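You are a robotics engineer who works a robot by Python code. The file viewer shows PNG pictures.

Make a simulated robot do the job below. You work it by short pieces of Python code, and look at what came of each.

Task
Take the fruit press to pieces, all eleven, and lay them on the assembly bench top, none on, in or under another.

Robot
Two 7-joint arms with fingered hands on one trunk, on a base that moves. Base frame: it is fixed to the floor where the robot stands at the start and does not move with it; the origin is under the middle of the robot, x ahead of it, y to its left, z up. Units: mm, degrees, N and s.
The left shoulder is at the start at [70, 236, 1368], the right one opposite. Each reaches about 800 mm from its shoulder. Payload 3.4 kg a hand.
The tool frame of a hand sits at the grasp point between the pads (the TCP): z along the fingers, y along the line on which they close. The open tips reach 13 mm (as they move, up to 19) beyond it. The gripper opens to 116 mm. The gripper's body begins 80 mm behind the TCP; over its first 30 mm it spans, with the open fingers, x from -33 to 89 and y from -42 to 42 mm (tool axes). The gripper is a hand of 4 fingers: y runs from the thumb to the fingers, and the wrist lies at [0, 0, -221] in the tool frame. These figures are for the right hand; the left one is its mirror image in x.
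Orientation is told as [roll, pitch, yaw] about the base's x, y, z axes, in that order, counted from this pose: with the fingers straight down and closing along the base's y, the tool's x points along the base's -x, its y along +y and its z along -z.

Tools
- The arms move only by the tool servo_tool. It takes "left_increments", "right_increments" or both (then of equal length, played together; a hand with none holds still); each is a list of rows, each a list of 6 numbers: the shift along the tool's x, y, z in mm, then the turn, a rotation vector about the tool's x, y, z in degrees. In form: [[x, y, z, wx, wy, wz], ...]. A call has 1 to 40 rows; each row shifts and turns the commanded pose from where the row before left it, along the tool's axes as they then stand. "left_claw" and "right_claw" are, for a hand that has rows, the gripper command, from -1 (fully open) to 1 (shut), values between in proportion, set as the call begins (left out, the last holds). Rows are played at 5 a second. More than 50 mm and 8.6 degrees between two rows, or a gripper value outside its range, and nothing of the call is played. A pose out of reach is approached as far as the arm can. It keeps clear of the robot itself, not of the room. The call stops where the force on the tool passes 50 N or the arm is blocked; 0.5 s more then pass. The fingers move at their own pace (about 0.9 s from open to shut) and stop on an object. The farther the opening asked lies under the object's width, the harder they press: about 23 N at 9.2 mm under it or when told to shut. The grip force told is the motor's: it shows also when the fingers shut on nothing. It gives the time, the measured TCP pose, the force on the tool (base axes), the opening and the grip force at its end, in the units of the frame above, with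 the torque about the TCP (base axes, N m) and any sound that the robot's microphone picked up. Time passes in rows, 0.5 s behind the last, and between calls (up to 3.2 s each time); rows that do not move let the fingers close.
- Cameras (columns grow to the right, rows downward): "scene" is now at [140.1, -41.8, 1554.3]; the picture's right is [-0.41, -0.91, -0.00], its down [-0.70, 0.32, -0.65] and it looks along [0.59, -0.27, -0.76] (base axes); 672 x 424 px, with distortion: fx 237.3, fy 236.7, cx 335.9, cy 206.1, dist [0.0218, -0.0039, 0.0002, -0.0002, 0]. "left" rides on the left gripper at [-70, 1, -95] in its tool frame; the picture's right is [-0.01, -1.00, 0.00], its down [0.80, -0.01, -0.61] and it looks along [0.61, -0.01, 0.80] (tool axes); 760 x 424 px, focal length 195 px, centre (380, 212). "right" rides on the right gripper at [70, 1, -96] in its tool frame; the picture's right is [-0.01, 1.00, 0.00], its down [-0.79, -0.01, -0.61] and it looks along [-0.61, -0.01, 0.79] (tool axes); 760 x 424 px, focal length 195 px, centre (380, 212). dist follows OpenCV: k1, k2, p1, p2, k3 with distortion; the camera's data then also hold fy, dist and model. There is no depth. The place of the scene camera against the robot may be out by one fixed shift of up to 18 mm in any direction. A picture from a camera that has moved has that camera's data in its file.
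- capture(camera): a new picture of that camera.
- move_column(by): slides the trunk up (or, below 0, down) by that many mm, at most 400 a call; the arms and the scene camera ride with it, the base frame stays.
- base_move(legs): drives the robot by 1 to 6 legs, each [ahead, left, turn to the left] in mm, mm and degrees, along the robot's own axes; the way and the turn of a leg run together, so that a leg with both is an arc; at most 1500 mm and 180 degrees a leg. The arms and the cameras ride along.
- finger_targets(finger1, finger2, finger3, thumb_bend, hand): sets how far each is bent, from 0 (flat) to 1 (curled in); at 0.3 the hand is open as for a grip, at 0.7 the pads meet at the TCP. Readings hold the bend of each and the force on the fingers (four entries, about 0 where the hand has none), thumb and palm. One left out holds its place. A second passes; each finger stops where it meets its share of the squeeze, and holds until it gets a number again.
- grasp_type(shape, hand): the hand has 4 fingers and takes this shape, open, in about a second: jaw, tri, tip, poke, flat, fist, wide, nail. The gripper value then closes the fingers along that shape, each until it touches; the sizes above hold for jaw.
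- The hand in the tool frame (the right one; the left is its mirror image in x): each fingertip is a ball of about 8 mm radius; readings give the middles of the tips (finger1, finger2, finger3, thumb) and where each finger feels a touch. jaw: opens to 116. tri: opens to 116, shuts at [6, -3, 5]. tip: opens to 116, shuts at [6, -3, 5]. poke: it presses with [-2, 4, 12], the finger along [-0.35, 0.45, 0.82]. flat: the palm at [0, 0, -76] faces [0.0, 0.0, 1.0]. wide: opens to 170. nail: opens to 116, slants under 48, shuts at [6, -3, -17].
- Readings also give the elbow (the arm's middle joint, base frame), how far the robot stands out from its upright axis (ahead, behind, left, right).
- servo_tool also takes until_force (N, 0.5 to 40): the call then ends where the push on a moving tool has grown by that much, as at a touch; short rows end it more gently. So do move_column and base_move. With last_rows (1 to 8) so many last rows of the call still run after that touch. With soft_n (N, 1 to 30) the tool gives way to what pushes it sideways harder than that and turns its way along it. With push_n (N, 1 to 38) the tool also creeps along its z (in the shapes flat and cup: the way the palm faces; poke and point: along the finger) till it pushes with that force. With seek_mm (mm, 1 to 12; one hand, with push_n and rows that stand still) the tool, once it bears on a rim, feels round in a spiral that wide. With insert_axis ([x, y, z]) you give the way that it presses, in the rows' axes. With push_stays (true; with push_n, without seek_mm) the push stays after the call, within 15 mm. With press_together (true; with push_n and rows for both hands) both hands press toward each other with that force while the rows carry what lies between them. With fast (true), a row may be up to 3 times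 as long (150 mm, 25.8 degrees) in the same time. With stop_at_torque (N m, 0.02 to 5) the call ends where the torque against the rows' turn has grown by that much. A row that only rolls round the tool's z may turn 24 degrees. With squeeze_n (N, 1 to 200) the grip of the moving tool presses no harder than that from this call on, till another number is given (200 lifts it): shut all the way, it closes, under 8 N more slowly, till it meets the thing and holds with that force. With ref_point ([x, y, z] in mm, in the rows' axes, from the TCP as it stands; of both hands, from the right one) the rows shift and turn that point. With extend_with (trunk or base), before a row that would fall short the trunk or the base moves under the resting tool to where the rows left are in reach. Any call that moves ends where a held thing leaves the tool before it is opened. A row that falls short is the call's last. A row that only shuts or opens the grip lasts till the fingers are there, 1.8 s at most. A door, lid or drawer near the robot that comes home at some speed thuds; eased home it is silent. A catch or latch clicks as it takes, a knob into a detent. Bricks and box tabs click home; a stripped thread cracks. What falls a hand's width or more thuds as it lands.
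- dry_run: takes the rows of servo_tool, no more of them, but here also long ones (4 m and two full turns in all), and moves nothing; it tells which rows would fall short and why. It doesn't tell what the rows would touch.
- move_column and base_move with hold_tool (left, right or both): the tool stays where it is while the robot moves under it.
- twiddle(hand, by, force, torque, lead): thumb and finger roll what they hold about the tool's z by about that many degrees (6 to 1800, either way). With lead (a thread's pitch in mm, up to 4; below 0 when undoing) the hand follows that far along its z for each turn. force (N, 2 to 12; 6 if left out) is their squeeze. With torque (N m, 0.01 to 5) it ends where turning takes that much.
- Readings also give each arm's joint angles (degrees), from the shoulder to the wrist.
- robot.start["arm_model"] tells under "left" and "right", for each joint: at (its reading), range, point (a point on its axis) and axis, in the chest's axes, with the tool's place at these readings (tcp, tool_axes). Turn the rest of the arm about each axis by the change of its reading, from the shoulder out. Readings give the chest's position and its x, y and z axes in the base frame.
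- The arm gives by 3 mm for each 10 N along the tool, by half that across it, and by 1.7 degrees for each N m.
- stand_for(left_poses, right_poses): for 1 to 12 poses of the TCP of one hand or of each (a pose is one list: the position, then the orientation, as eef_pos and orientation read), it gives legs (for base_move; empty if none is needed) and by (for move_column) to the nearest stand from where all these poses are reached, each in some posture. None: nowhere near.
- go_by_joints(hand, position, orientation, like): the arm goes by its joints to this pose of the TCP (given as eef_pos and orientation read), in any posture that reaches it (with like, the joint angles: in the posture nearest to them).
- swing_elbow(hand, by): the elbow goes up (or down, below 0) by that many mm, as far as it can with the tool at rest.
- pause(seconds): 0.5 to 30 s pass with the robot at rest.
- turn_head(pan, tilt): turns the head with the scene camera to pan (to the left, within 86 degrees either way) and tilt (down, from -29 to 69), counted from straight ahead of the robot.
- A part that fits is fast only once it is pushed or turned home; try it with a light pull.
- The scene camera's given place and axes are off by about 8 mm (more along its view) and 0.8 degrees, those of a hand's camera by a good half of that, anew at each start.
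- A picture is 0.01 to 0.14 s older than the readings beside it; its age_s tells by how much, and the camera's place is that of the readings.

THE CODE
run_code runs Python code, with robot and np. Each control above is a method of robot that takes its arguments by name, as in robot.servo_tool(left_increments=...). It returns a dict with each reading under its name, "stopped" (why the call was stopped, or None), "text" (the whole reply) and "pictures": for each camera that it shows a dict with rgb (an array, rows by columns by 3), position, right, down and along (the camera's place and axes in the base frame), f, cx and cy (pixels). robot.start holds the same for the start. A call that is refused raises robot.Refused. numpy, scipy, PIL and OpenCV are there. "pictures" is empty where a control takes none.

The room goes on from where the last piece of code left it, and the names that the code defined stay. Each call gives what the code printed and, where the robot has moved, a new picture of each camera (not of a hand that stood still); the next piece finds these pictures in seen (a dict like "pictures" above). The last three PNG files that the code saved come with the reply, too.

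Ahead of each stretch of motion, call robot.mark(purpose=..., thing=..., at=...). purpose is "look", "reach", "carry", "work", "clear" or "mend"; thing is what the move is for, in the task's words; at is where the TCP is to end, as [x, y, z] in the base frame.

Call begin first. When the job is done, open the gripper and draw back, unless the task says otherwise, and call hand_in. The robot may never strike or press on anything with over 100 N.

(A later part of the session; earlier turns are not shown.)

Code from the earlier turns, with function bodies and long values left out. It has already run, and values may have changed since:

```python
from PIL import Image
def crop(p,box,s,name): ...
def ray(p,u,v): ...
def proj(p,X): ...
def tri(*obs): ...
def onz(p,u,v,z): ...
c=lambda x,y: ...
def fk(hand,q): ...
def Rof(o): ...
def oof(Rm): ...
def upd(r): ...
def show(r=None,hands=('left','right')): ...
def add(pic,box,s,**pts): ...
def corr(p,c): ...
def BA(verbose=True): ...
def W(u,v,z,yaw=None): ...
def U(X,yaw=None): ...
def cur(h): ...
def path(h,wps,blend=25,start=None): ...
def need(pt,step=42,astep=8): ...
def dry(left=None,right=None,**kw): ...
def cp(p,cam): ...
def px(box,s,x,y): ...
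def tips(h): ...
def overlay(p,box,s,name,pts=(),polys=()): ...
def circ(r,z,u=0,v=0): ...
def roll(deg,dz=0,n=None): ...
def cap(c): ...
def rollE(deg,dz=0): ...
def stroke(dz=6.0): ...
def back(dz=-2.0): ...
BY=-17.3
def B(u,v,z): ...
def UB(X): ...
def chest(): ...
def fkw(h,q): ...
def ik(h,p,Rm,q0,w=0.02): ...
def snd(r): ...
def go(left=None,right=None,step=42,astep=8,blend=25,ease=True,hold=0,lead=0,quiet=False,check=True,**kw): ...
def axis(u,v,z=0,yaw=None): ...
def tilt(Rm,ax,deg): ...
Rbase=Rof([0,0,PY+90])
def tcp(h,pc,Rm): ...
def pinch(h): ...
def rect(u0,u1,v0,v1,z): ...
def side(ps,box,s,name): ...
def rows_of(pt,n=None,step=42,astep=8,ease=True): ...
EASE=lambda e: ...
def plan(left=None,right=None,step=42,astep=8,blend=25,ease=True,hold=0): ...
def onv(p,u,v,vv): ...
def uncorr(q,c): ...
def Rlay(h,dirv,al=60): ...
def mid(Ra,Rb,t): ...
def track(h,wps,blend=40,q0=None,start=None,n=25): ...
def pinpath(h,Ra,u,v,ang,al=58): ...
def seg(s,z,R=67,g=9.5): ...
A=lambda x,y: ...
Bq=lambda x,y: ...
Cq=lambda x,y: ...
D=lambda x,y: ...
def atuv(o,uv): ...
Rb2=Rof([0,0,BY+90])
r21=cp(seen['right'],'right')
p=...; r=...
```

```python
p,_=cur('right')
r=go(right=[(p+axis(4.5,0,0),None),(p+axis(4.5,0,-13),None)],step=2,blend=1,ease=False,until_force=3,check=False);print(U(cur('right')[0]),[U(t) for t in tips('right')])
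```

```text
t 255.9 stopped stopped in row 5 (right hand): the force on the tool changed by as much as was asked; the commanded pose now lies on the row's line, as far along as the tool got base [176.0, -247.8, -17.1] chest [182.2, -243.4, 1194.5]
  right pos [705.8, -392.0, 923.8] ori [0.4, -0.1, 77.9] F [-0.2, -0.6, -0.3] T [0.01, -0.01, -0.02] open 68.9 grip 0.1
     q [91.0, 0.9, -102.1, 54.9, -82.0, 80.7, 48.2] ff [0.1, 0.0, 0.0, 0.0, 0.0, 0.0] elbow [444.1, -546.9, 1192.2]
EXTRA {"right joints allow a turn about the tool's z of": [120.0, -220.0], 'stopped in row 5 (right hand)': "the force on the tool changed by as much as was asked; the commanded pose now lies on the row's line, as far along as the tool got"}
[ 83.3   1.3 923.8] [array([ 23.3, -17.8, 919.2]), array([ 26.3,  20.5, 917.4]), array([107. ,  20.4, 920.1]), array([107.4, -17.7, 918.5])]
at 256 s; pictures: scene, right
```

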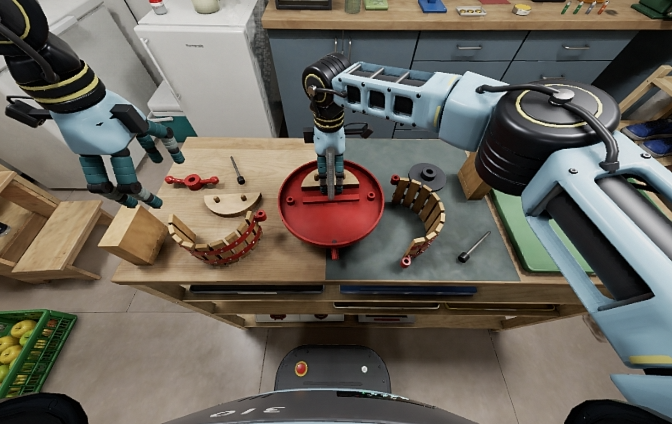

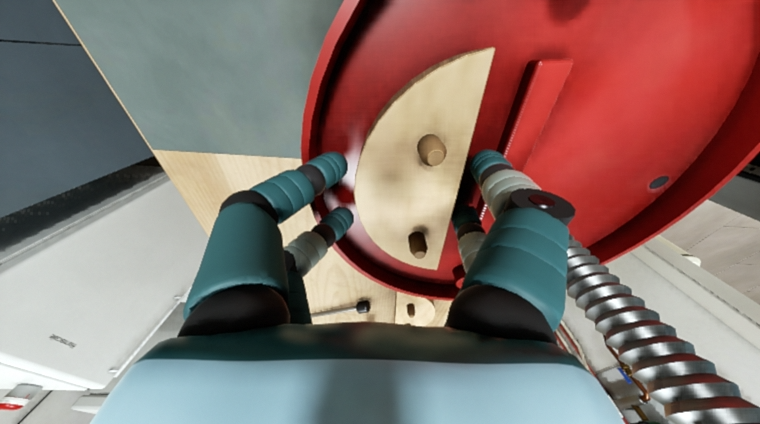

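```python
r=upd(robot.finger_targets(finger1=0.37,finger2=0.37,finger3=0.615,thumb_bend=0.615,hand='right'));print([U(t) for t in tips('right')],r['right_finger forces'])
p,_=cur('right')
r=go(right=[(p-[0,0,9],None)],step=1.5,ease=False,until_force=3.5,check=False);print(U(cur('right')[0]),[U(t) for t in tips('right')])
```

```text
[array([ 26.9, -16.9, 919.6]), array([ 27.4,  20.7, 918.3]), array([104.4,  20.9, 918.9]), array([103.8, -18.3, 918.6])] [0.1, 0.0, 0.0, 0.0, 0.0, 0.0]
t 258.8 stopped stopped in row 7 (right hand): the force on the tool changed by as much as was asked; the commanded pose now lies on the row's line, as far along as the tool got base [176.0, -247.8, -17.1] chest [182.4, -243.5, 1194.5]
  right pos [705.3, -392.9, 919.6] ori [0.3, -0.1, 77.9] F [-1.4, 0.0, 0.5] T [-0.01, 0.02, -0.02] open 63.0 grip 0.0
     q [90.5, 0.9, -102.4, 55.1, -82.4, 80.1, 48.4] ff [0.0, 0.0, 0.1, 0.0, 0.0, 0.1] elbow [441.1, -547.4, 1186.5]
EXTRA {"right joints allow a turn about the tool's z of": [120.0, -220.0], 'stopped in row 7 (right hand)': "the force on the tool changed by as much as was asked; the commanded pose now lies on the row's line, as far along as the tool got"}
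[ 82.9   0.3 919.6] [array([ 26.4, -17.9, 915.4]), array([ 26.9,  19.7, 914.1]), array([103.6,  19.5, 915.6]), array([104.9, -18.2, 915.1])]
at 259 s; pictures: scene, right
```

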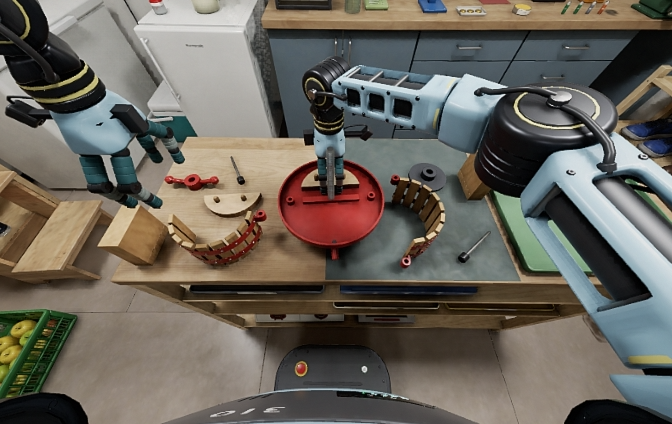

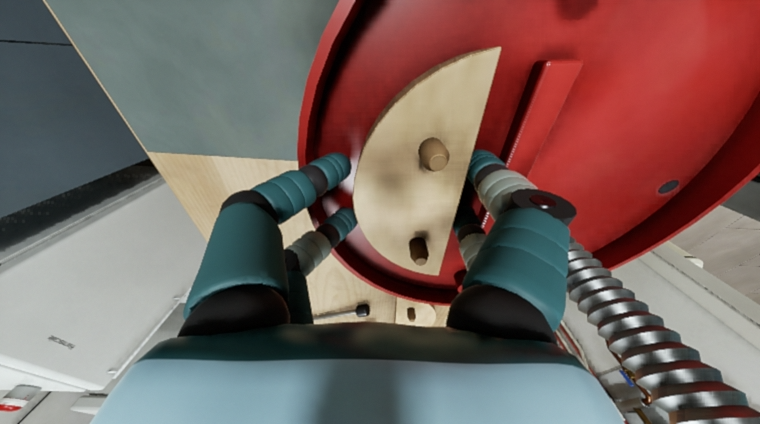

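```python
r=upd(robot.finger_targets(finger1=0.72,finger2=0.72,finger3=0.78,thumb_bend=0.78,hand='right'));print([U(t) for t in tips('right')],r['right_finger forces'])
r=upd(robot.pause(seconds=0.5));show(r,['right']);snd(r)
ff=r['right_finger forces']
if min(ff[0],ff[1],ff[2],ff[4])>3:
    robot.mark(purpose='carry',thing='back pressing board',at=B(152,-125,874).tolist())
    p,_=cur('right')
    r=go(right=[(p+axis(-3,0,22),None)],step=4,ease=False,hold=4);print(r['right_fingertips'],r['right_mean force'])
```

```text
[array([ 25.9, -18.4, 915.2]), array([ 26.3,  19.2, 913.9]), array([ 97.7,  19.1, 915.2]), array([ 95.4, -18.7, 914.2])] [9.9, 9.6, 5.2, 0.0, 16.2, 0.1]
t 260.4 stopped None base [176.0, -247.8, -17.1] chest [182.1, -243.4, 1194.5]
  right pos [704.5, -393.3, 919.5] ori [0.2, 0.1, 77.9] F [0.0, -0.6, 1.6] T [-0.06, 0.0, 0.01] open 54.4 grip 21.1
     q [90.5, 1.0, -102.4, 55.1, -82.4, 80.1, 48.4] ff [9.9, 9.8, 5.4, 0.0, 16.2, 0.0] elbow [441.1, -547.4, 1186.5]
EXTRA {'right_touch': [[19.0, 50.4, -0.4], [-18.5, 50.8, 0.5], [-17.7, -9.5, 3.7], [17.2, -9.2, 6.5]]}
t 262.4 stopped None base [176.0, -247.8, -17.1] chest [182.4, -243.4, 1194.5]
  right pos [703.2, -390.8, 940.2] ori [0.2, -0.1, 77.9] F [0.1, -0.2, -1.1] T [0.05, 0.01, 0.0] open 54.4 grip 19.9
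     q [92.8, 2.0, -101.2, 57.4, -81.5, 82.1, 49.5] ff [10.0, 9.7, 5.5, 0.0, 14.6, 0.1] elbow [441.9, -551.6, 1201.1]
EXTRA {'right_touch': [[18.1, 49.9, -0.2], [-18.9, 49.9, 0.1], [-17.1, -9.8, 5.1], [16.9, -7.4, 5.4]], "right joints allow a turn about the tool's z of": [120.0, -220.0]}
[[18.4, 56.5, 4.5], [-19.2, 56.1, 5.8], [-19.2, -15.3, 4.2], [18.6, -13.0, 5.3]] [-0.34, -0.04, -0.62]
at 262 s; pictures: scene, right
```

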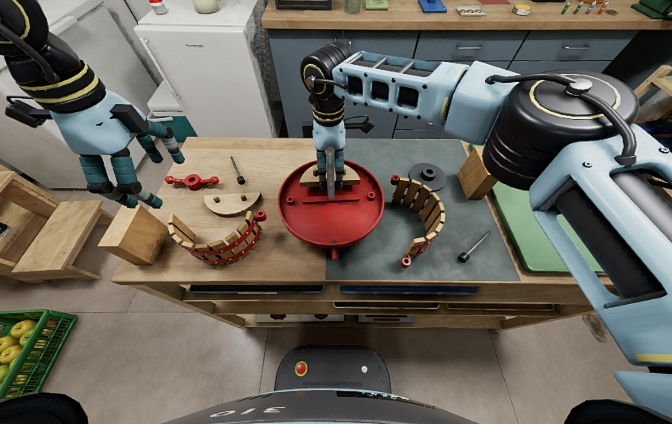

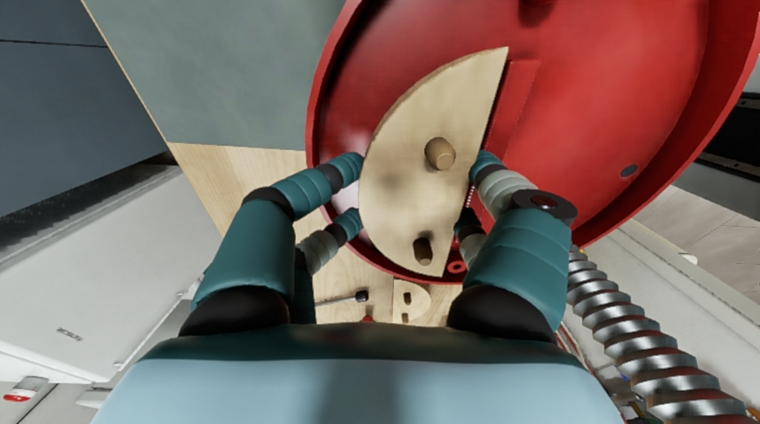

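```python
Rf=Rof([0,0,BY])
Rw=[(W(85,-5,978),Rbase),(B(150,-160,975),tilt(Rf,[0,0,1],5)),(B(152,-165,940),Rf),(B(152,-165,887),Rf)]
r=go(right=Rw,step=20,astep=6,ease=3,blend=20,hold=1);print(UB(cur('right')[0]))
if not r['stopped']:
    p,_=cur('right')
    r=go(right=[(p-[0,0,22],None)],step=2.5,ease=False,until_force=2.5,check=False);print(UB(cur('right')[0]))
```

```text
t 267.9 stopped None base [176.0, -247.8, -17.1] chest [182.0, -243.3, 1193.1]
  right pos [722.4, -578.7, 888.8] ori [-0.3, -0.2, -16.9] F [0.1, 0.3, -1.5] T [0.0, 0.0, 0.0] open 54.4 grip 19.3
     q [87.5, 15.0, -105.2, 44.8, -80.8, 76.9, 118.9] ff [9.8, 9.6, 5.6, 0.0, 14.4, 0.1] elbow [421.3, -608.2, 1173.4]
EXTRA {'right_touch': [[19.6, 49.9, 0.9], [-18.9, 49.9, 1.3], [-17.6, -9.5, 4.8], [16.8, -8.9, 5.4]], "right joints allow a turn about the tool's z of": [50.0, -290.0]}
[ 154.1 -164.2  888.8]
t 270.1 stopped stopped in row 9 (right hand): the force on the tool changed by as much as was asked; the commanded pose now lies on the row's line, as far along as the tool got base [176.0, -247.8, -17.1] chest [182.0, -243.3, 1193.1]
  right pos [721.7, -580.3, 873.5] ori [-0.2, -0.1, -16.9] F [0.3, 0.3, -0.2] T [0.08, 0.07, -0.02] open 54.3 grip 20.1
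     q [85.9, 14.6, -105.3, 43.6, -81.0, 75.7, 118.3] ff [10.2, 9.9, 5.2, 0.0, 15.3, 0.0] elbow [422.1, -609.4, 1168.8]
EXTRA {'right_touch': [[19.2, 50.3, -0.2], [-19.2, 49.9, 0.2], [-16.9, -9.7, 3.7], [16.9, -8.1, 4.4]], "right joints allow a turn about the tool's z of": [50.0, -290.0], 'stopped in row 9 (right hand)': "the force on the tool changed by as much as was asked; the commanded pose now lies on the row's line, as far along as the tool got"}
[ 153.9 -165.9  873.5]
at 270 s; pictures: scene, right
```

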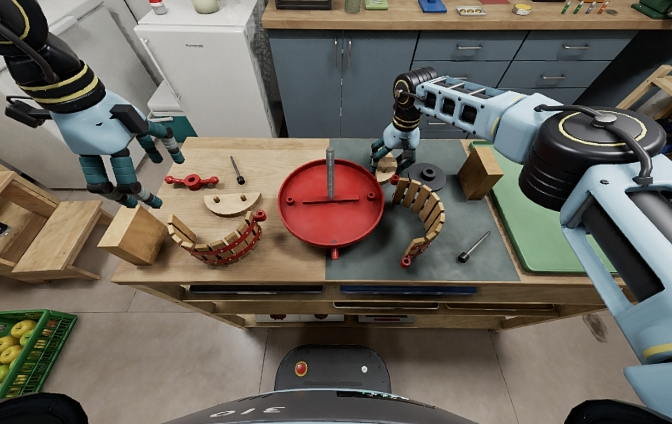

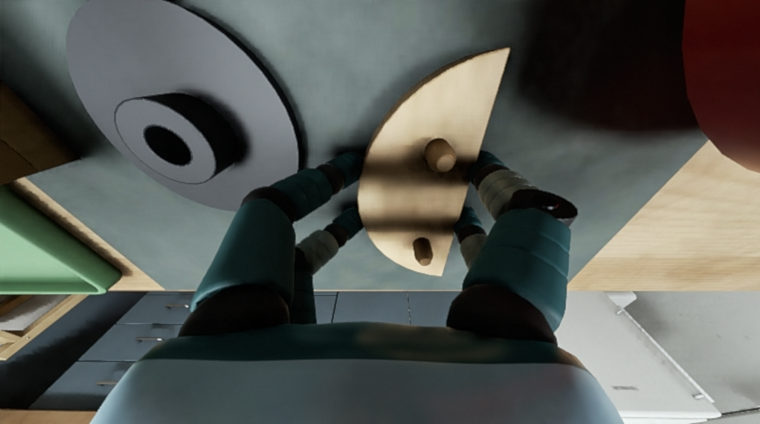

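```python
robot.mark(purpose='clear',thing='back pressing board',at=B(-130,-330,1110).tolist())
r=upd(robot.finger_targets(finger1=0.3,finger2=0.3,finger3=0.59,thumb_bend=0.59,hand='right'));print(r['right_finger forces'],r['right_fingertips'])
p,_=cur('right')
r=go(right=[(p+[0,0,110],None)],step=30,ease=2,quiet=True)
Rf2=Rof([0,0,BY+40])
r=go(right=[(B(60,-200,1080),Rf),(B(-110,-330,1110),Rf2)],left=[(B(-110,340,1110),Rb2)],step=40,ease=2,blend=40,right_claw=-1,left_claw=-1)
SF=cap('scene');crop(SF,(90,120,540,300),3.4,'a.png')
```

```text
[0.0, 0.1, 0.1, 0.0, 0.0, 0.0] [[19.4, 68.1, 2.0], [-18.5, 70.4, 2.9], [-18.7, -24.1, 4.3], [18.2, -24.2, 5.3]]
EXTRA {"right joints allow a turn about the tool's z of": [50.0, -290.0]}
t 276.7 stopped None base [176.0, -247.8, -17.1] chest [180.6, -243.6, 1193.8]
  left pos [621.2, -18.3, 1111.0] ori [0.0, 0.2, 72.8] F [-0.3, -0.7, -0.4] T [-0.03, -0.01, -0.03] open 114.5 grip 0.0
     q [110.6, 83.9, -84.4, 120.9, -73.9, 110.8, 40.0] ff [0.1, 0.0, 0.1, 0.0, 0.0, 0.0] elbow [442.3, 202.1, 1218.0]
  right pos [418.8, -656.4, 1110.7] ori [0.3, 0.0, 22.5] F [-0.2, 0.4, 0.6] T [0.0, 0.01, 0.02] open 115.8 grip 0.1
     q [116.5, 82.1, -90.2, 123.1, -71.6, 109.5, 94.7] ff [0.0, 0.0, 0.1, 0.0, 0.0, 0.1] elbow [154.1, -761.4, 1225.4]
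EXTRA {"left joints allow a turn about the tool's z of": [210.0, -130.0], "right joints allow a turn about the tool's z of": [70.0, -260.0]}
at 277 s; pictures: scene, right, left, a.png
```

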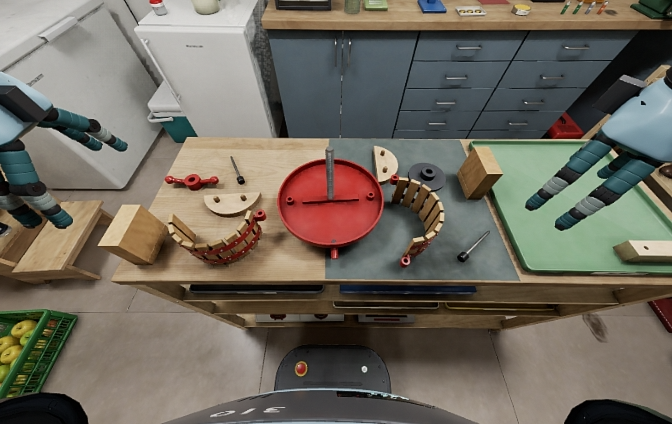

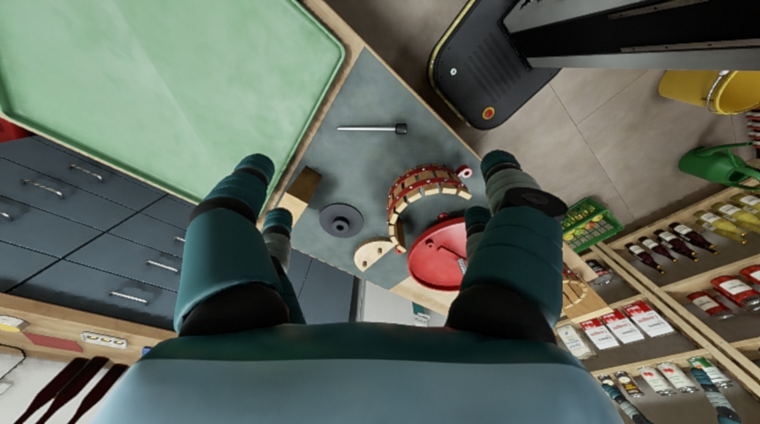

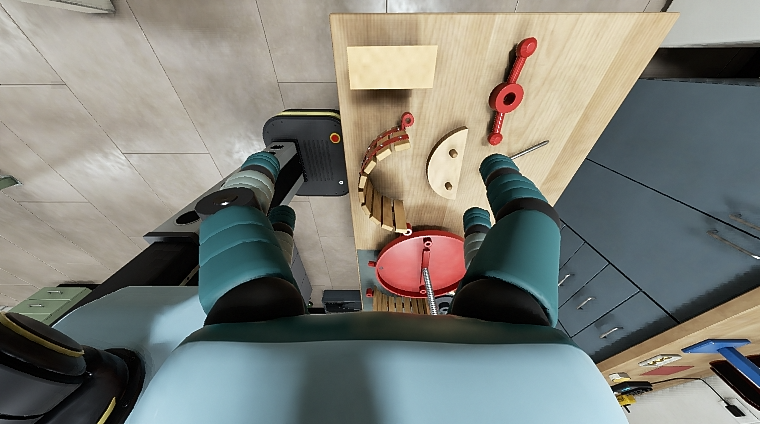

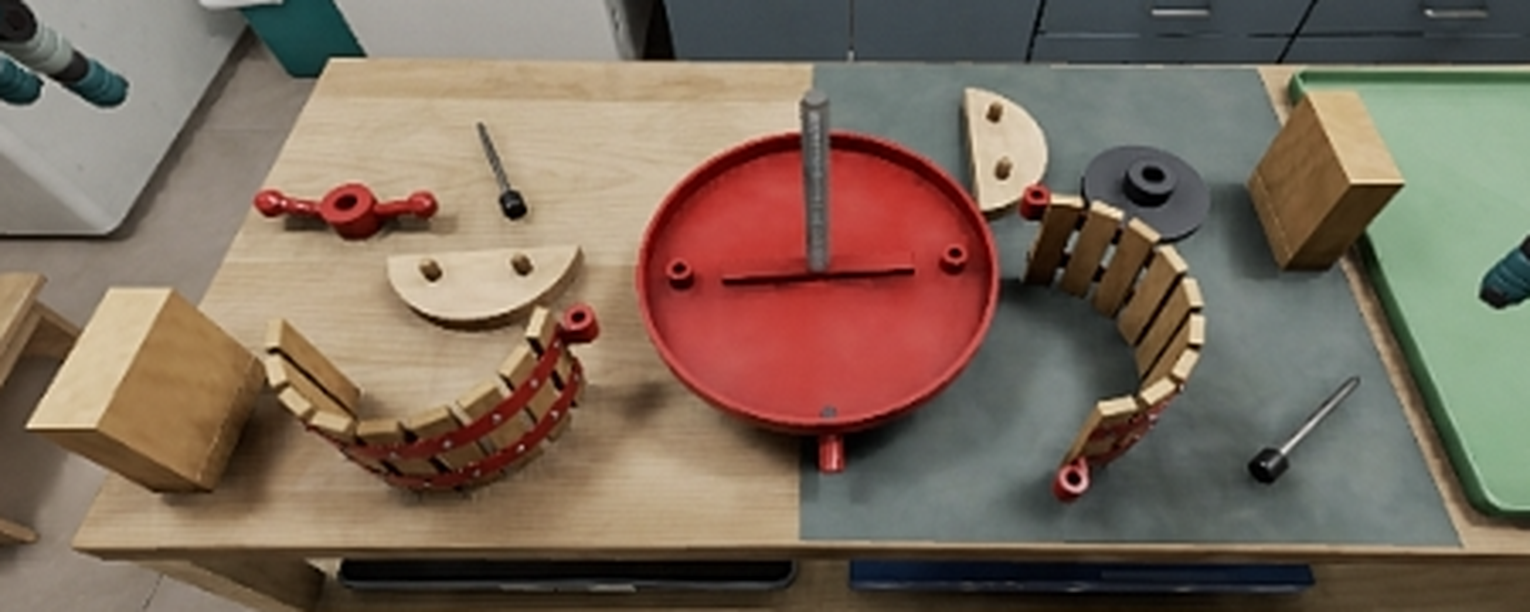

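```python
sf=cp(SF,'scene');F=lambda x,y,z:UB(onz(sf,*px((90,120),3.4,x,y),z))
print('tray rim L/R/front',F(637,280,921),F(1000,268,921),F(825,425,921))
print('back board corners',F(965,87,873),F(976,203,873),'apex',F(1047,150,873))
print('plate centre',F(1152,173,884),'right block base',F(1283,268,857),F(1332,266,857))
print('lugs right half',F(1037,194,938),F(1073,478,900),'left half',F(580,317,938))
print('front board ends',F(388,257,873),F(581,246,873),'nut balls',F(268,203,883),F(424,205,883))
print('pins',F(513,204,866),F(480,124,860),F(1268,465,866),F(1358,378,860))
print('bench corners',F(73,547,857),F(331,58,857),'mat right edge',F(1461,545,857))
crop(seen['right'],(280,100,500,300),5,'a.png')
```

```text
tray rim L/R/front [-17.4 122.6 921. ] [  -3.1 -119.2  921. ] [-119.8   -4.2  921. ]
back board corners [ 227.  -119.1  873. ] [  94.3 -118.1  873. ] apex [ 152.5 -181.4  873. ]
plate centre [ 118.4 -257.3  884. ] right block base [  46.9 -351.7  857. ] [  49.5 -389.6  857. ]
lugs right half [  48.  -146.6  938. ] [-141.9 -152.7  900. ] left half [-57.5 148.2 938. ]
front board ends [ 32.9 324.1 873. ] [ 45.9 184.  873. ] nut balls [ 74.5 422.8 883. ] [ 75.1 306.  883. ]
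pins [ 91.7 248.1 866. ] [185.3 300.3 860. ] [-117.4 -290.1  866. ] [ -49.3 -373.9  860. ]
bench corners [-177.6  452.8  857. ] [269.1 458.5 857. ] mat right edge [-163.6 -399.   857. ]
at 277 s; pictures: a.png
```

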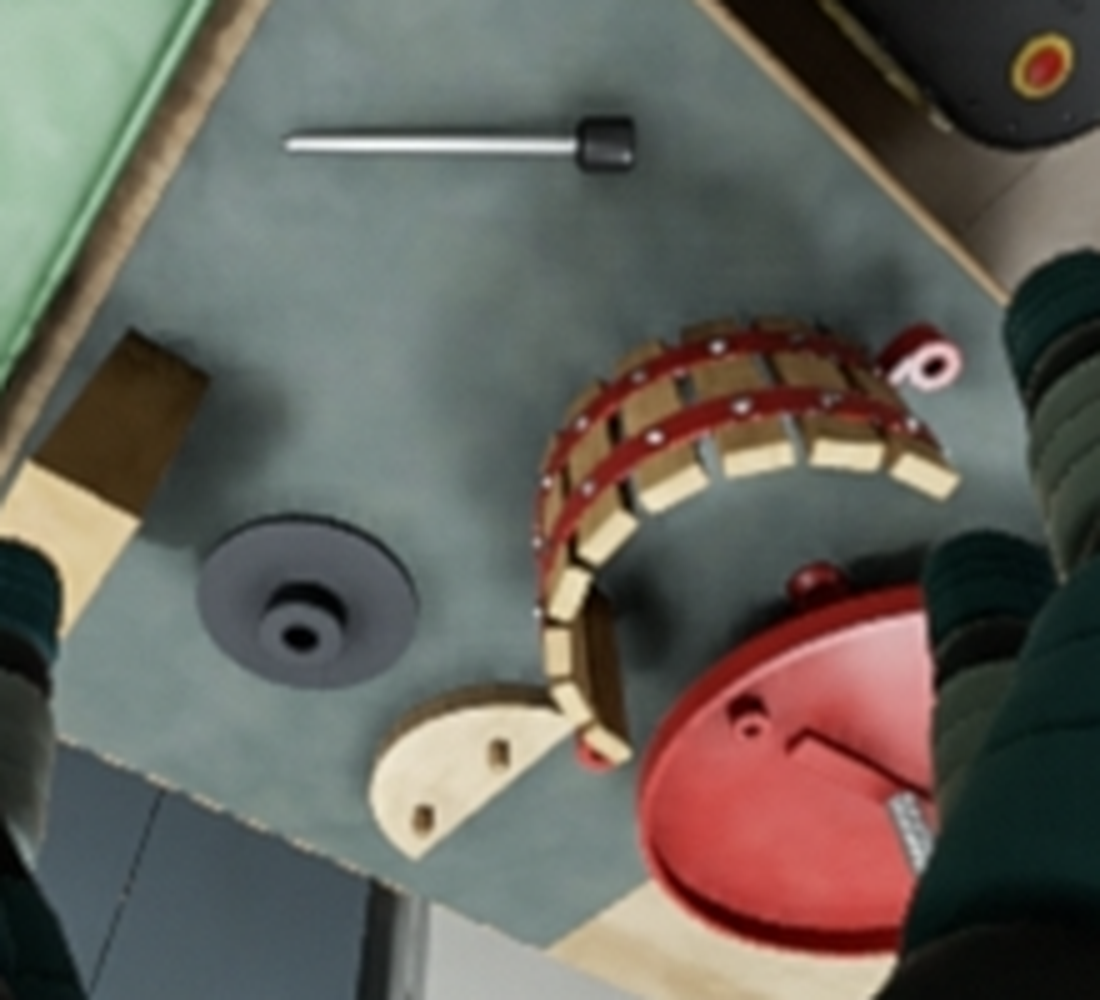

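Request:
hand_in()

```text
Handed in.
```

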